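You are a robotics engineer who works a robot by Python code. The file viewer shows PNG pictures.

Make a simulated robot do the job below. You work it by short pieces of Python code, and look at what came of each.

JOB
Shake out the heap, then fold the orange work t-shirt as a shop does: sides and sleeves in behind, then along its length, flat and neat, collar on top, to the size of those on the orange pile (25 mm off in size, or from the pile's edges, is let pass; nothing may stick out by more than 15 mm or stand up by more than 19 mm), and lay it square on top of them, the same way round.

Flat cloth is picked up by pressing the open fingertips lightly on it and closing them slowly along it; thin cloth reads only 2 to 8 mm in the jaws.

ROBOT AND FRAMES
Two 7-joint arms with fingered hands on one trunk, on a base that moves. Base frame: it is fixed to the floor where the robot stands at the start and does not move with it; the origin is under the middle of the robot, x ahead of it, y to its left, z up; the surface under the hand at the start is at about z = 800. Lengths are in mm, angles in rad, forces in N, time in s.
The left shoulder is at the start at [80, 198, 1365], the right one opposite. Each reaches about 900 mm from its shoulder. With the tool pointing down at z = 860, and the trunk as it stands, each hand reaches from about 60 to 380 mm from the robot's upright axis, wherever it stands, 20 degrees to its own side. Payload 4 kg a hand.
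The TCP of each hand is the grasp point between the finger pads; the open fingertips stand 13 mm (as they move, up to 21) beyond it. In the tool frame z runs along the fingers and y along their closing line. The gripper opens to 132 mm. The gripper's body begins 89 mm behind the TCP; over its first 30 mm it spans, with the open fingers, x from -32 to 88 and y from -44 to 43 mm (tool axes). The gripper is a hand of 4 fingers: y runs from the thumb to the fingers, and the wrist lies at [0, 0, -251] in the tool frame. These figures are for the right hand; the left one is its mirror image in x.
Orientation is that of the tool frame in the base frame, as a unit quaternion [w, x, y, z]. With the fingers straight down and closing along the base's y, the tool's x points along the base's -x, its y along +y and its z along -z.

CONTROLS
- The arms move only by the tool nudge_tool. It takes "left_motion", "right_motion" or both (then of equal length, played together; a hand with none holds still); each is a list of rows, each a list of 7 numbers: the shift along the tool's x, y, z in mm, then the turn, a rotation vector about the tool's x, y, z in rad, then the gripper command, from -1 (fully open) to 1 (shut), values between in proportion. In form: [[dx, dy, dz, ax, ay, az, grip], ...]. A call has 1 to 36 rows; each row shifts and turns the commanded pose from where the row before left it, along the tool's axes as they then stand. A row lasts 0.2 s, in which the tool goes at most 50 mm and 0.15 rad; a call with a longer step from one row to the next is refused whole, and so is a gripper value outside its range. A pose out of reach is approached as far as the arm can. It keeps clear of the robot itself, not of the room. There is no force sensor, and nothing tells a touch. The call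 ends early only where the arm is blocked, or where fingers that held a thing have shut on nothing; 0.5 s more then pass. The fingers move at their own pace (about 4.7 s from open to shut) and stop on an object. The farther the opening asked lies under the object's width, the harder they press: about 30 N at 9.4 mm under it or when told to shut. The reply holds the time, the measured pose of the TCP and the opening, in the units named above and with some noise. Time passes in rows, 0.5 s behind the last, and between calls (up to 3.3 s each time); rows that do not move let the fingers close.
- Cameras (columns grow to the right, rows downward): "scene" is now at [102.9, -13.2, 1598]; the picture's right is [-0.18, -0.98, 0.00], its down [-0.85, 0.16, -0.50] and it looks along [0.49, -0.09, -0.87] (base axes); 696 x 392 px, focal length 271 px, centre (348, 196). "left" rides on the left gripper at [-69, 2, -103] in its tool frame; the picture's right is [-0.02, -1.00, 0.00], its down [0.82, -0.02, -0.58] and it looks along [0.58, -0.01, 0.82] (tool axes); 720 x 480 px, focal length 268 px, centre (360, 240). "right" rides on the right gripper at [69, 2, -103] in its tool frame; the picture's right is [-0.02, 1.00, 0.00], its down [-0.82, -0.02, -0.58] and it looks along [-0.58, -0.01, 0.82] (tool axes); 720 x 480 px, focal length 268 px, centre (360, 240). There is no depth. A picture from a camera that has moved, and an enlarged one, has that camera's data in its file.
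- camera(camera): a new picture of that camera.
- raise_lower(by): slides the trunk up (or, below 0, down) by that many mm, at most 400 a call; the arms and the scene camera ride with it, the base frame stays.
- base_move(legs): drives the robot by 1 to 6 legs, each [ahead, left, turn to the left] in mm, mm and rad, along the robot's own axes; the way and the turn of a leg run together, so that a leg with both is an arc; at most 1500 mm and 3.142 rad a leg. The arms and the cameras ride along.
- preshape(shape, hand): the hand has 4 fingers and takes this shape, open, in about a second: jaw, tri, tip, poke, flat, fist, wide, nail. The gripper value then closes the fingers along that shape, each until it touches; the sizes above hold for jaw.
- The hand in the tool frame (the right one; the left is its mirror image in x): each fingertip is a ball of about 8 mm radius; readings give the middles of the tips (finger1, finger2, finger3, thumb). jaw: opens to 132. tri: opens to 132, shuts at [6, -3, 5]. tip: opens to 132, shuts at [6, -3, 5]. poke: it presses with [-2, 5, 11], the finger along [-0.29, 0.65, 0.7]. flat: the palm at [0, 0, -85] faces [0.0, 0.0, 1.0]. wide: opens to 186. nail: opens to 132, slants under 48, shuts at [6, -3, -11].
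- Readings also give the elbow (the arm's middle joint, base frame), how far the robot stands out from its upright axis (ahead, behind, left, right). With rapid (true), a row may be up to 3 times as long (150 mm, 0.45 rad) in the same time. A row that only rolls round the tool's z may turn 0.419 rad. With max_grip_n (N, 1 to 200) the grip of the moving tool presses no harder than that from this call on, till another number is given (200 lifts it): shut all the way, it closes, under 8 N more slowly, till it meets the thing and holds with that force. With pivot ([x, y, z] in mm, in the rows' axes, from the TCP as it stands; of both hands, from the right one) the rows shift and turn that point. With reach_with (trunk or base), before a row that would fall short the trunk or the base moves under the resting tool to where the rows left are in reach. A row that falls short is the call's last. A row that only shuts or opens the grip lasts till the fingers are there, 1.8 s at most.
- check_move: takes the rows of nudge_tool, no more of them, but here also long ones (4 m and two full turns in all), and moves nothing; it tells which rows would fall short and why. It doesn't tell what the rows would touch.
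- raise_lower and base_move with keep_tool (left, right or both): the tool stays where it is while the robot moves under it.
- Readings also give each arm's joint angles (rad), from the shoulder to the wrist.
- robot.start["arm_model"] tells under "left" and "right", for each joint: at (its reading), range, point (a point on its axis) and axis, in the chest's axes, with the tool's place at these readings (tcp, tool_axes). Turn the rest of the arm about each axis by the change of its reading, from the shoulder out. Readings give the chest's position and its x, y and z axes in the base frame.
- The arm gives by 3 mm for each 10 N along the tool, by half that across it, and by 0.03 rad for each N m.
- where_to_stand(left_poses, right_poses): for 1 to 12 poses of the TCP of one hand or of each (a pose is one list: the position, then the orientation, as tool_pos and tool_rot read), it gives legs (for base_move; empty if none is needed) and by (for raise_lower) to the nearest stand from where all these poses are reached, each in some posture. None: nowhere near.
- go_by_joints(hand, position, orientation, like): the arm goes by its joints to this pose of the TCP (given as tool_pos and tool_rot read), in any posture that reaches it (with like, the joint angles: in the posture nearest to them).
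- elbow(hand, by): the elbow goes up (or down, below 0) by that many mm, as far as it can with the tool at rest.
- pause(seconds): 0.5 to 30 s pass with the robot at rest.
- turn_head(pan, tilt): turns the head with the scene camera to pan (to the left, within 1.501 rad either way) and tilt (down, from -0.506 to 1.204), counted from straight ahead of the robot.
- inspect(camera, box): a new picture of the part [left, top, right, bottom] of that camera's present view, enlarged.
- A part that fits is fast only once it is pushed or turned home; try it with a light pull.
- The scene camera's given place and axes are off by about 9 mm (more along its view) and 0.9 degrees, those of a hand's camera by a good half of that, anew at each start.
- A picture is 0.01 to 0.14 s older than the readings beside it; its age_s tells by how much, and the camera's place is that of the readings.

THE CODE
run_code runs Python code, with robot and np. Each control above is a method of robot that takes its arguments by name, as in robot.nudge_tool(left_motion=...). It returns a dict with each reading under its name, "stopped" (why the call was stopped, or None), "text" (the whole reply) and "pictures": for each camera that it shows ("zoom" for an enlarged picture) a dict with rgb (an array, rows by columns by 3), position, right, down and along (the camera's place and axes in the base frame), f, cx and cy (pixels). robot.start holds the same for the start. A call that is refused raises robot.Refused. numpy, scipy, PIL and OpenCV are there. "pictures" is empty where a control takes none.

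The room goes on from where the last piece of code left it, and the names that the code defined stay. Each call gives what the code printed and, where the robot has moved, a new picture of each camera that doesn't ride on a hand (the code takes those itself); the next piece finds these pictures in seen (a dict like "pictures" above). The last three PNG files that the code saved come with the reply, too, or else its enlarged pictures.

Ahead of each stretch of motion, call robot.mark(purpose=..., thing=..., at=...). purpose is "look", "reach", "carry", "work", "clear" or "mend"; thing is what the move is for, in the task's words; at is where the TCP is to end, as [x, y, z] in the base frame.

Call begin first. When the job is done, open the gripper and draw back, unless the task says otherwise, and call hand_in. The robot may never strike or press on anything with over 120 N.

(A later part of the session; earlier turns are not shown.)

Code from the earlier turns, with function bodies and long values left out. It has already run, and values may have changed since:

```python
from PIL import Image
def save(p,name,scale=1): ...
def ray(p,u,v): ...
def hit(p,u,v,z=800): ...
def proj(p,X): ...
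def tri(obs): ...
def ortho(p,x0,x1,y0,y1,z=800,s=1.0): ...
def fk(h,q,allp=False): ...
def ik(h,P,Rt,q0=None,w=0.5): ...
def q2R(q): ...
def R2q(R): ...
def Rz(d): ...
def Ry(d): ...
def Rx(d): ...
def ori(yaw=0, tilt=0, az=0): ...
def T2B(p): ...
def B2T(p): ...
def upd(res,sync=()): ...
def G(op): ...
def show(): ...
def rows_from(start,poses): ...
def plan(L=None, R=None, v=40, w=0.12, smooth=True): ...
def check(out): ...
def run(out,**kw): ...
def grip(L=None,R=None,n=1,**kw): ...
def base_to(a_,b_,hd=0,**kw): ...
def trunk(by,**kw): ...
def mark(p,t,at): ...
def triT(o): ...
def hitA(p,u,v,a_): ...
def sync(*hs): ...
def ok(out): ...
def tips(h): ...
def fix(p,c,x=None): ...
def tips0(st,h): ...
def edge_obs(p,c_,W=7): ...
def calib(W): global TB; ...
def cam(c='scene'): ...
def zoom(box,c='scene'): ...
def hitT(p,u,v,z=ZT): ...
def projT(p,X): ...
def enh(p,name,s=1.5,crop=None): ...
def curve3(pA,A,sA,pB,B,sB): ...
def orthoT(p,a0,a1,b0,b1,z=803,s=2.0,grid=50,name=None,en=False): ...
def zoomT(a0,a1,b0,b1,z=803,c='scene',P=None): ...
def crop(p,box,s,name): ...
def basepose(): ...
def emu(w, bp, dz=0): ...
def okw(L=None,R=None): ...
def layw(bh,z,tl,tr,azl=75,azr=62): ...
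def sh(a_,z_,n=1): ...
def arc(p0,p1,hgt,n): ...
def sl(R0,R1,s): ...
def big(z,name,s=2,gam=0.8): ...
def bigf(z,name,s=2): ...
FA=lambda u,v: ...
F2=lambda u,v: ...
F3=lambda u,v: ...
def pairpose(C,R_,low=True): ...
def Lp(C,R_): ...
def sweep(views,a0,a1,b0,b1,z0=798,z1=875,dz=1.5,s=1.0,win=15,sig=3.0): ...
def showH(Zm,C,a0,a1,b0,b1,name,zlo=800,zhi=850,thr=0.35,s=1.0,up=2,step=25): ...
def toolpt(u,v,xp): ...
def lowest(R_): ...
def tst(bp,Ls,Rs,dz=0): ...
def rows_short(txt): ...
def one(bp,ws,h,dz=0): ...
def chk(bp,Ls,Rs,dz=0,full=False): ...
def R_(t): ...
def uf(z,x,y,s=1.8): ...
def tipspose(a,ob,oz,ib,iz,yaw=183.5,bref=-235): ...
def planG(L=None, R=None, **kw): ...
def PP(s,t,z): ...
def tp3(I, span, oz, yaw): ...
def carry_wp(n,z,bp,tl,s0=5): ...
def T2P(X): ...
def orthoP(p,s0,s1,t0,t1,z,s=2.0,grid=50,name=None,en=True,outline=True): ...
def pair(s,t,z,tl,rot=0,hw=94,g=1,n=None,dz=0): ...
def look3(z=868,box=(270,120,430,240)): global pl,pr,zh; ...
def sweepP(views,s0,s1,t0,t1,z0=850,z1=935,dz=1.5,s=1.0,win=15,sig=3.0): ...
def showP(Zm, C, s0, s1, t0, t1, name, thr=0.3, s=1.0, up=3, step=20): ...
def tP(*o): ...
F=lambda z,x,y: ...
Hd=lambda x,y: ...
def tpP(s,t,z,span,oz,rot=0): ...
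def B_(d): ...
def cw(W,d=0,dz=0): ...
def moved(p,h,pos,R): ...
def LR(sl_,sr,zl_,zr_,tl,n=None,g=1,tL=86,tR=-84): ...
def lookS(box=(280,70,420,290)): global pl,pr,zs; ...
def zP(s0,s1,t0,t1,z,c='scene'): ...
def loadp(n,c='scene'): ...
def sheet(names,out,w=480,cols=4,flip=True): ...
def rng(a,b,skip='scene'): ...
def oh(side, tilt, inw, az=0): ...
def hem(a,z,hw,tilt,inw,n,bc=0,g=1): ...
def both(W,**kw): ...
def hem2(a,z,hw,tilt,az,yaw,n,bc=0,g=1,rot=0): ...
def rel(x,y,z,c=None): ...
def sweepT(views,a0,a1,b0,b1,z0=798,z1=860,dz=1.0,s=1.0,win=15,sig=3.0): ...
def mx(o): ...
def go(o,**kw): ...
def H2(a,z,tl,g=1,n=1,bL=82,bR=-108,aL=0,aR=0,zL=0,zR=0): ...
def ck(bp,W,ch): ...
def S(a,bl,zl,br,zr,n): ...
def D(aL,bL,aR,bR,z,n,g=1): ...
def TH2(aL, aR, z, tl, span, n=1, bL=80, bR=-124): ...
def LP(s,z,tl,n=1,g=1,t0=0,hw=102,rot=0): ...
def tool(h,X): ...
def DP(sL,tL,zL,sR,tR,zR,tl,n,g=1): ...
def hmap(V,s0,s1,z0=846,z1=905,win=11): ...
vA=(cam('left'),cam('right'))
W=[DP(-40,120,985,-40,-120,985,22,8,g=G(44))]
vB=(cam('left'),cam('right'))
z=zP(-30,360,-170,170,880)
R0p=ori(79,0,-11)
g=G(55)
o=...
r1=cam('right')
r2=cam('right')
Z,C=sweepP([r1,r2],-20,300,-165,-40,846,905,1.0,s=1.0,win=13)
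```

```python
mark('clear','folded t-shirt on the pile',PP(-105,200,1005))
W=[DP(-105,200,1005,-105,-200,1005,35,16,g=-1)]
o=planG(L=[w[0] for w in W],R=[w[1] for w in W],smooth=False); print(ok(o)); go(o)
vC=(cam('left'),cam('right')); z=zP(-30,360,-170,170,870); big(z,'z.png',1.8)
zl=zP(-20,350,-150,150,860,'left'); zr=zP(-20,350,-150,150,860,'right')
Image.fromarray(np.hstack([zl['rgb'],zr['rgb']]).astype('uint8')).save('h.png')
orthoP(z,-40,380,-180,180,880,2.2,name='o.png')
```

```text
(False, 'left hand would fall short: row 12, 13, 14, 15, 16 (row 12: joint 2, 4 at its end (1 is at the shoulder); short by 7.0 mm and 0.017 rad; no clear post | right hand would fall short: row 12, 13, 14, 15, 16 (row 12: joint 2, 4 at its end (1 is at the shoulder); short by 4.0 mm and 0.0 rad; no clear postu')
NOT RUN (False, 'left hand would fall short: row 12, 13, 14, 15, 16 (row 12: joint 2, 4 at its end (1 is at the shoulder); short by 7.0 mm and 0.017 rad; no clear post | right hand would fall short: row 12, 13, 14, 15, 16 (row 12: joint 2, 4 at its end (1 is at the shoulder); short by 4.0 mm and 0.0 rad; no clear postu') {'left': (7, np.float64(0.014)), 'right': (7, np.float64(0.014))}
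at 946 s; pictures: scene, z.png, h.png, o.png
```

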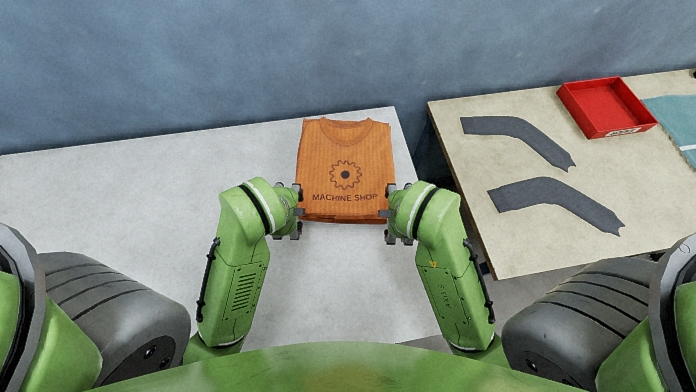

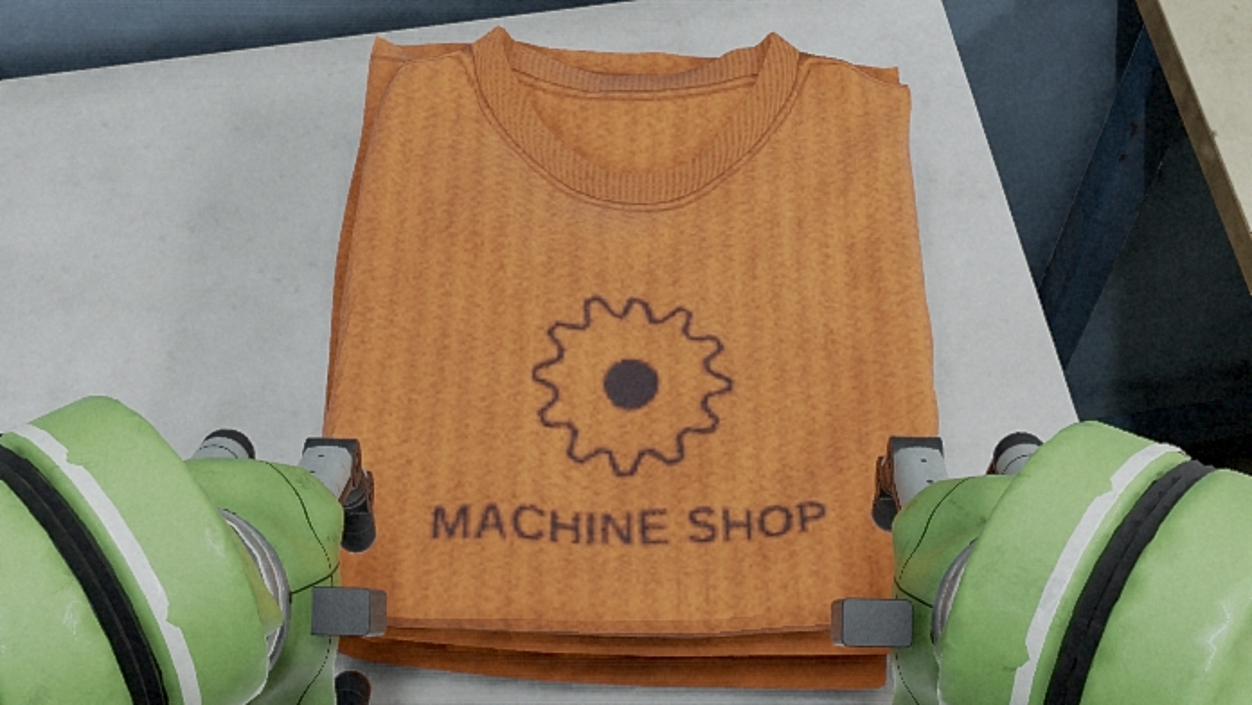

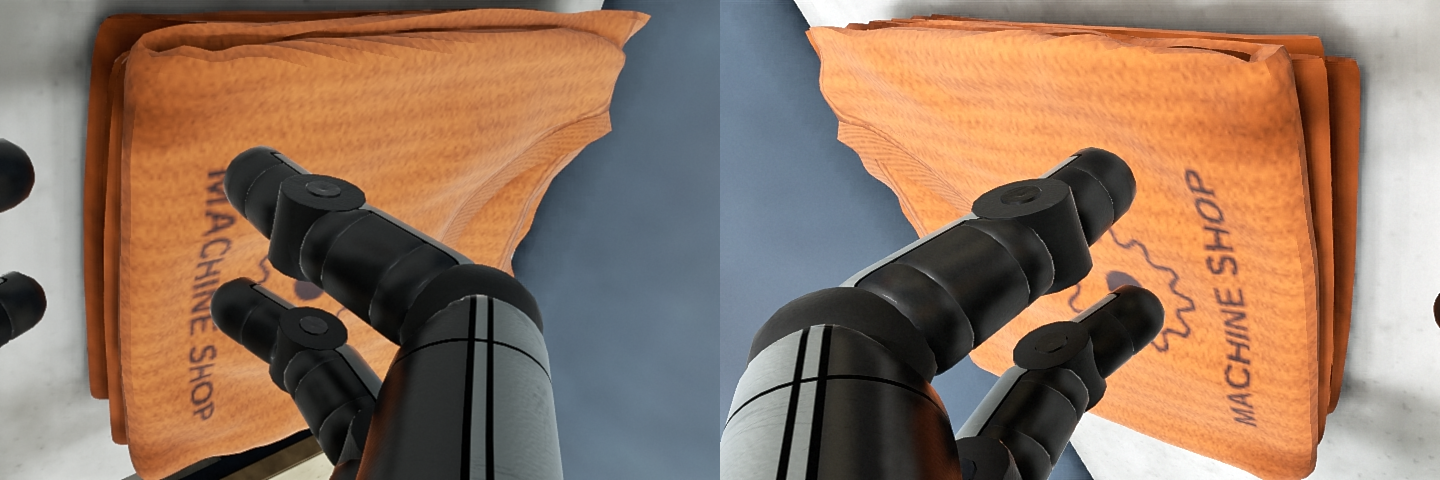

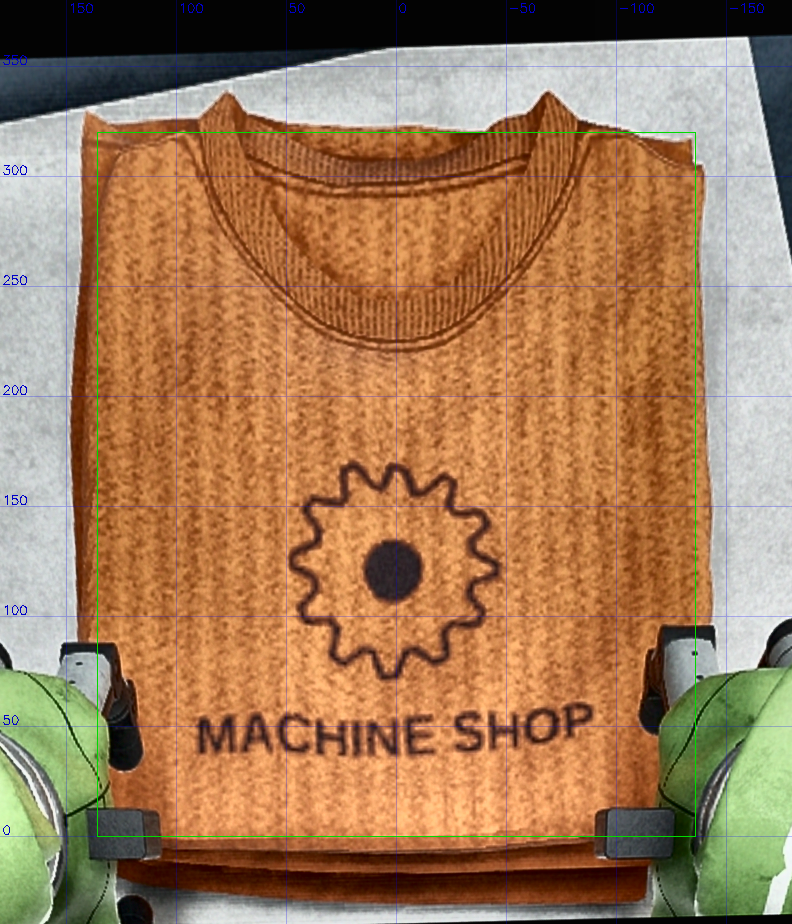

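```python
c=PP(-540,-4,0)
mark('clear','folded t-shirt on the pile',PP(-210,200,1000))
W=[DP(-50,200,1000,-50,-210,1000,24,15,g=-1)]
o=planG(L=[w[0] for w in W],R=[w[1] for w in W],smooth=False); print(ok(o))
if go(o):
    vC=(cam('left'),cam('right')); z0=zP(-30,360,-170,170,870)
    base_to(c[0],c[1],-11); show()
    z=zP(-40,360,-170,170,860); big(z,'z.png',1.8)
    orthoP(z0,-40,380,-180,180,880,2.2,name='o.png')
    zl=zP(-20,350,-150,150,850,'left'); zr=zP(-20,350,-150,150,850,'right')
    Image.fromarray(np.hstack([zl['rgb'],zr['rgb']]).astype('uint8')).save('h.png')
```

```text
(True, '')
t 949.6 stopped None base T [ 237.36 -494.81] hdg -10.8 chest z 1335.0
left T [ 598.63 -350.13  999.8 ] cmd [ 600.58 -349.63 1000.  ] z [ 0.4  -0.08 -0.91] y [-0.9   0.17 -0.41] open 130.5 q [0.079, -0.918, 0.815, 2.367, 2.311, 2.34, -0.93] elb [ 242.04 -302.91 1062.  ]
right T [ 521.53 -752.61 1001.3 ] cmd [ 522.35 -752.1  1000.  ] z [ 0.4  -0.08 -0.91] y [-0.9   0.17 -0.41] open 131.9 q [0.019, -0.984, 0.88, 2.339, 2.307, 2.29, -0.848] elb [ 165.18 -678.6  1071.  ]
t 951.6 stopped None base T [  88.58 -455.05] hdg -10.7 chest z 1335.0
left T [ 442.39 -312.36 1000.1 ] cmd [ 442.39 -312.36 1000.1 ] z [ 0.4  -0.08 -0.91] y [-0.9   0.17 -0.41] open 131.2 q [0.077, -0.916, 0.813, 2.367, 2.311, 2.34, -0.929] elb [  87.39 -263.95 1062.  ]
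right T [ 363.82 -713.98 1001.3 ] cmd [ 363.82 -713.98 1001.3 ] z [ 0.4  -0.08 -0.91] y [-0.9   0.17 -0.41] open 131.9 q [0.014, -0.984, 0.874, 2.342, 2.306, 2.286, -0.841] elb [   7.7  -640.64 1071.  ]
at 952 s; pictures: scene, z.png, o.png, h.png
```

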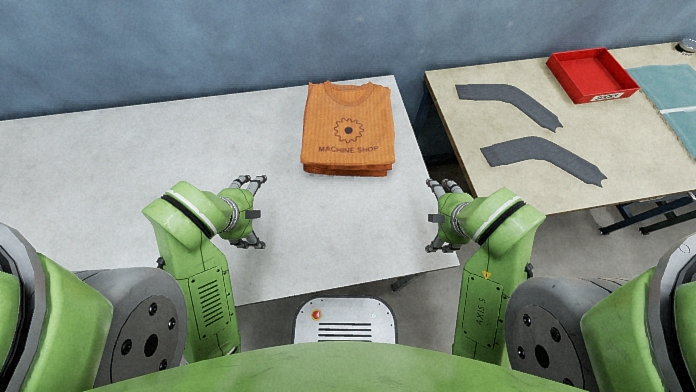

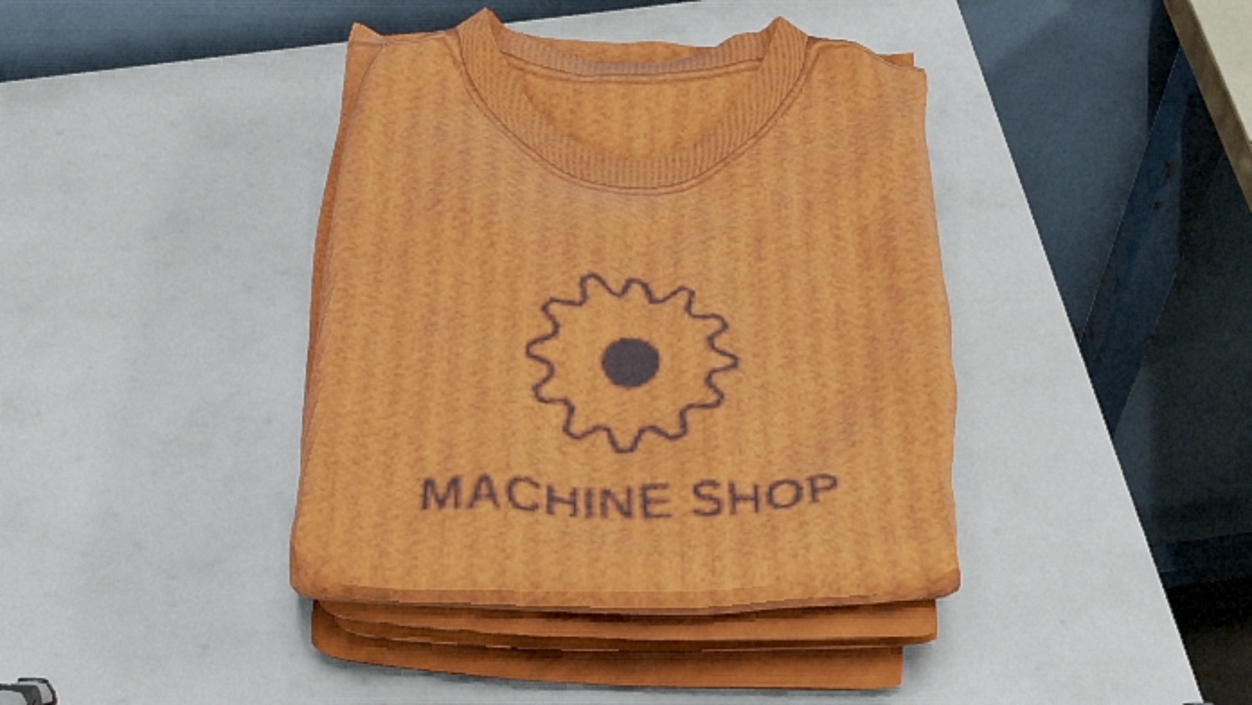

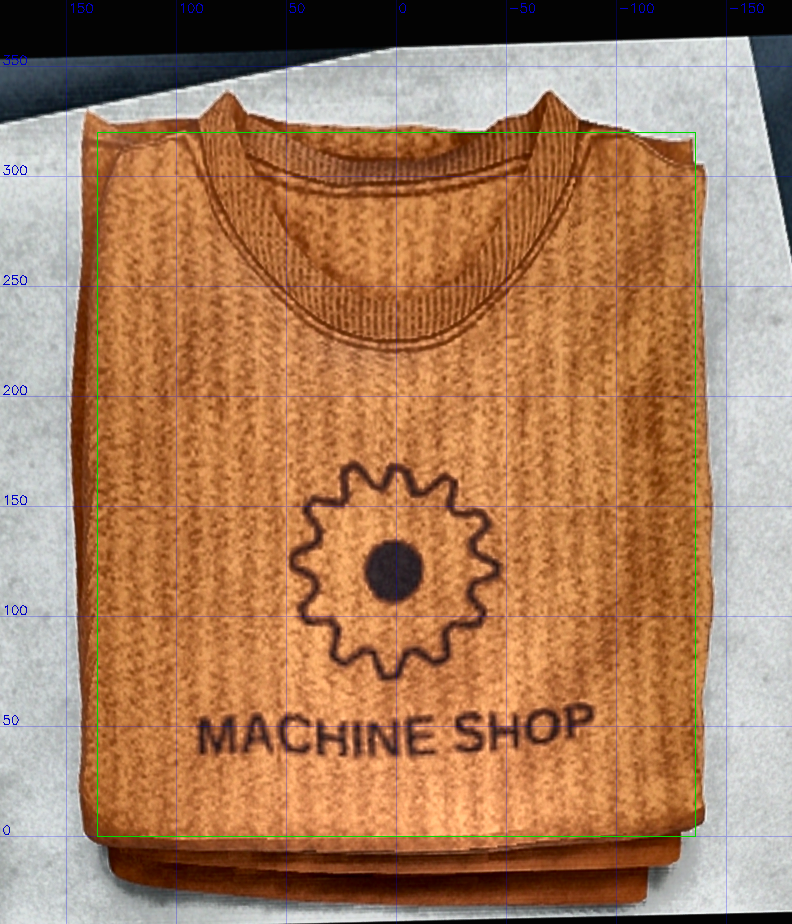

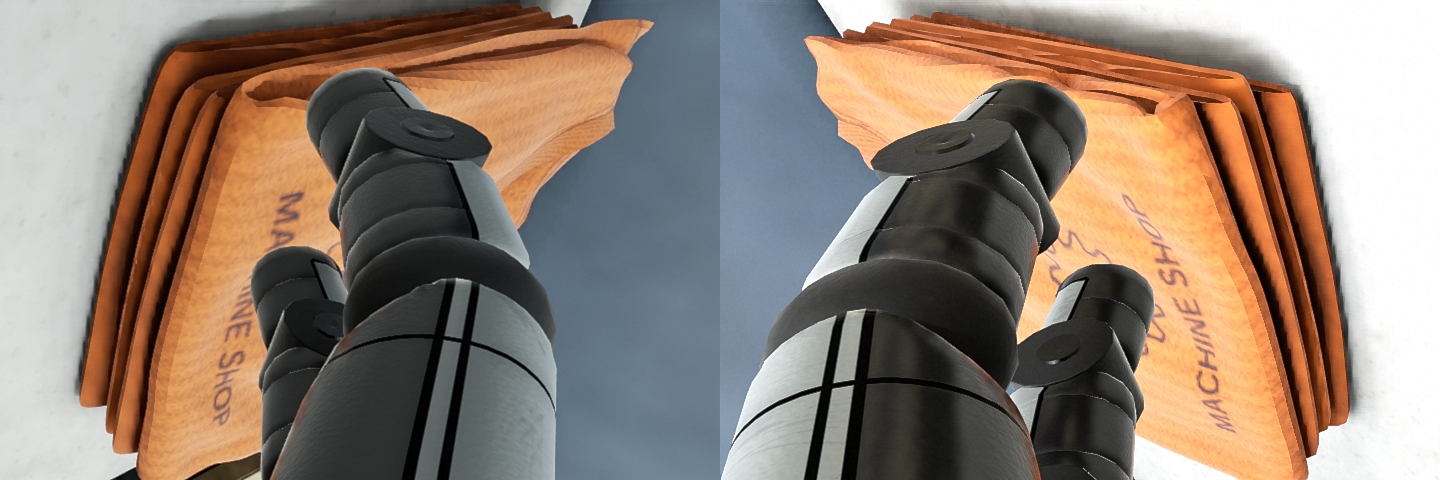

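Request:
hand_in()

```text
Handed in.
```

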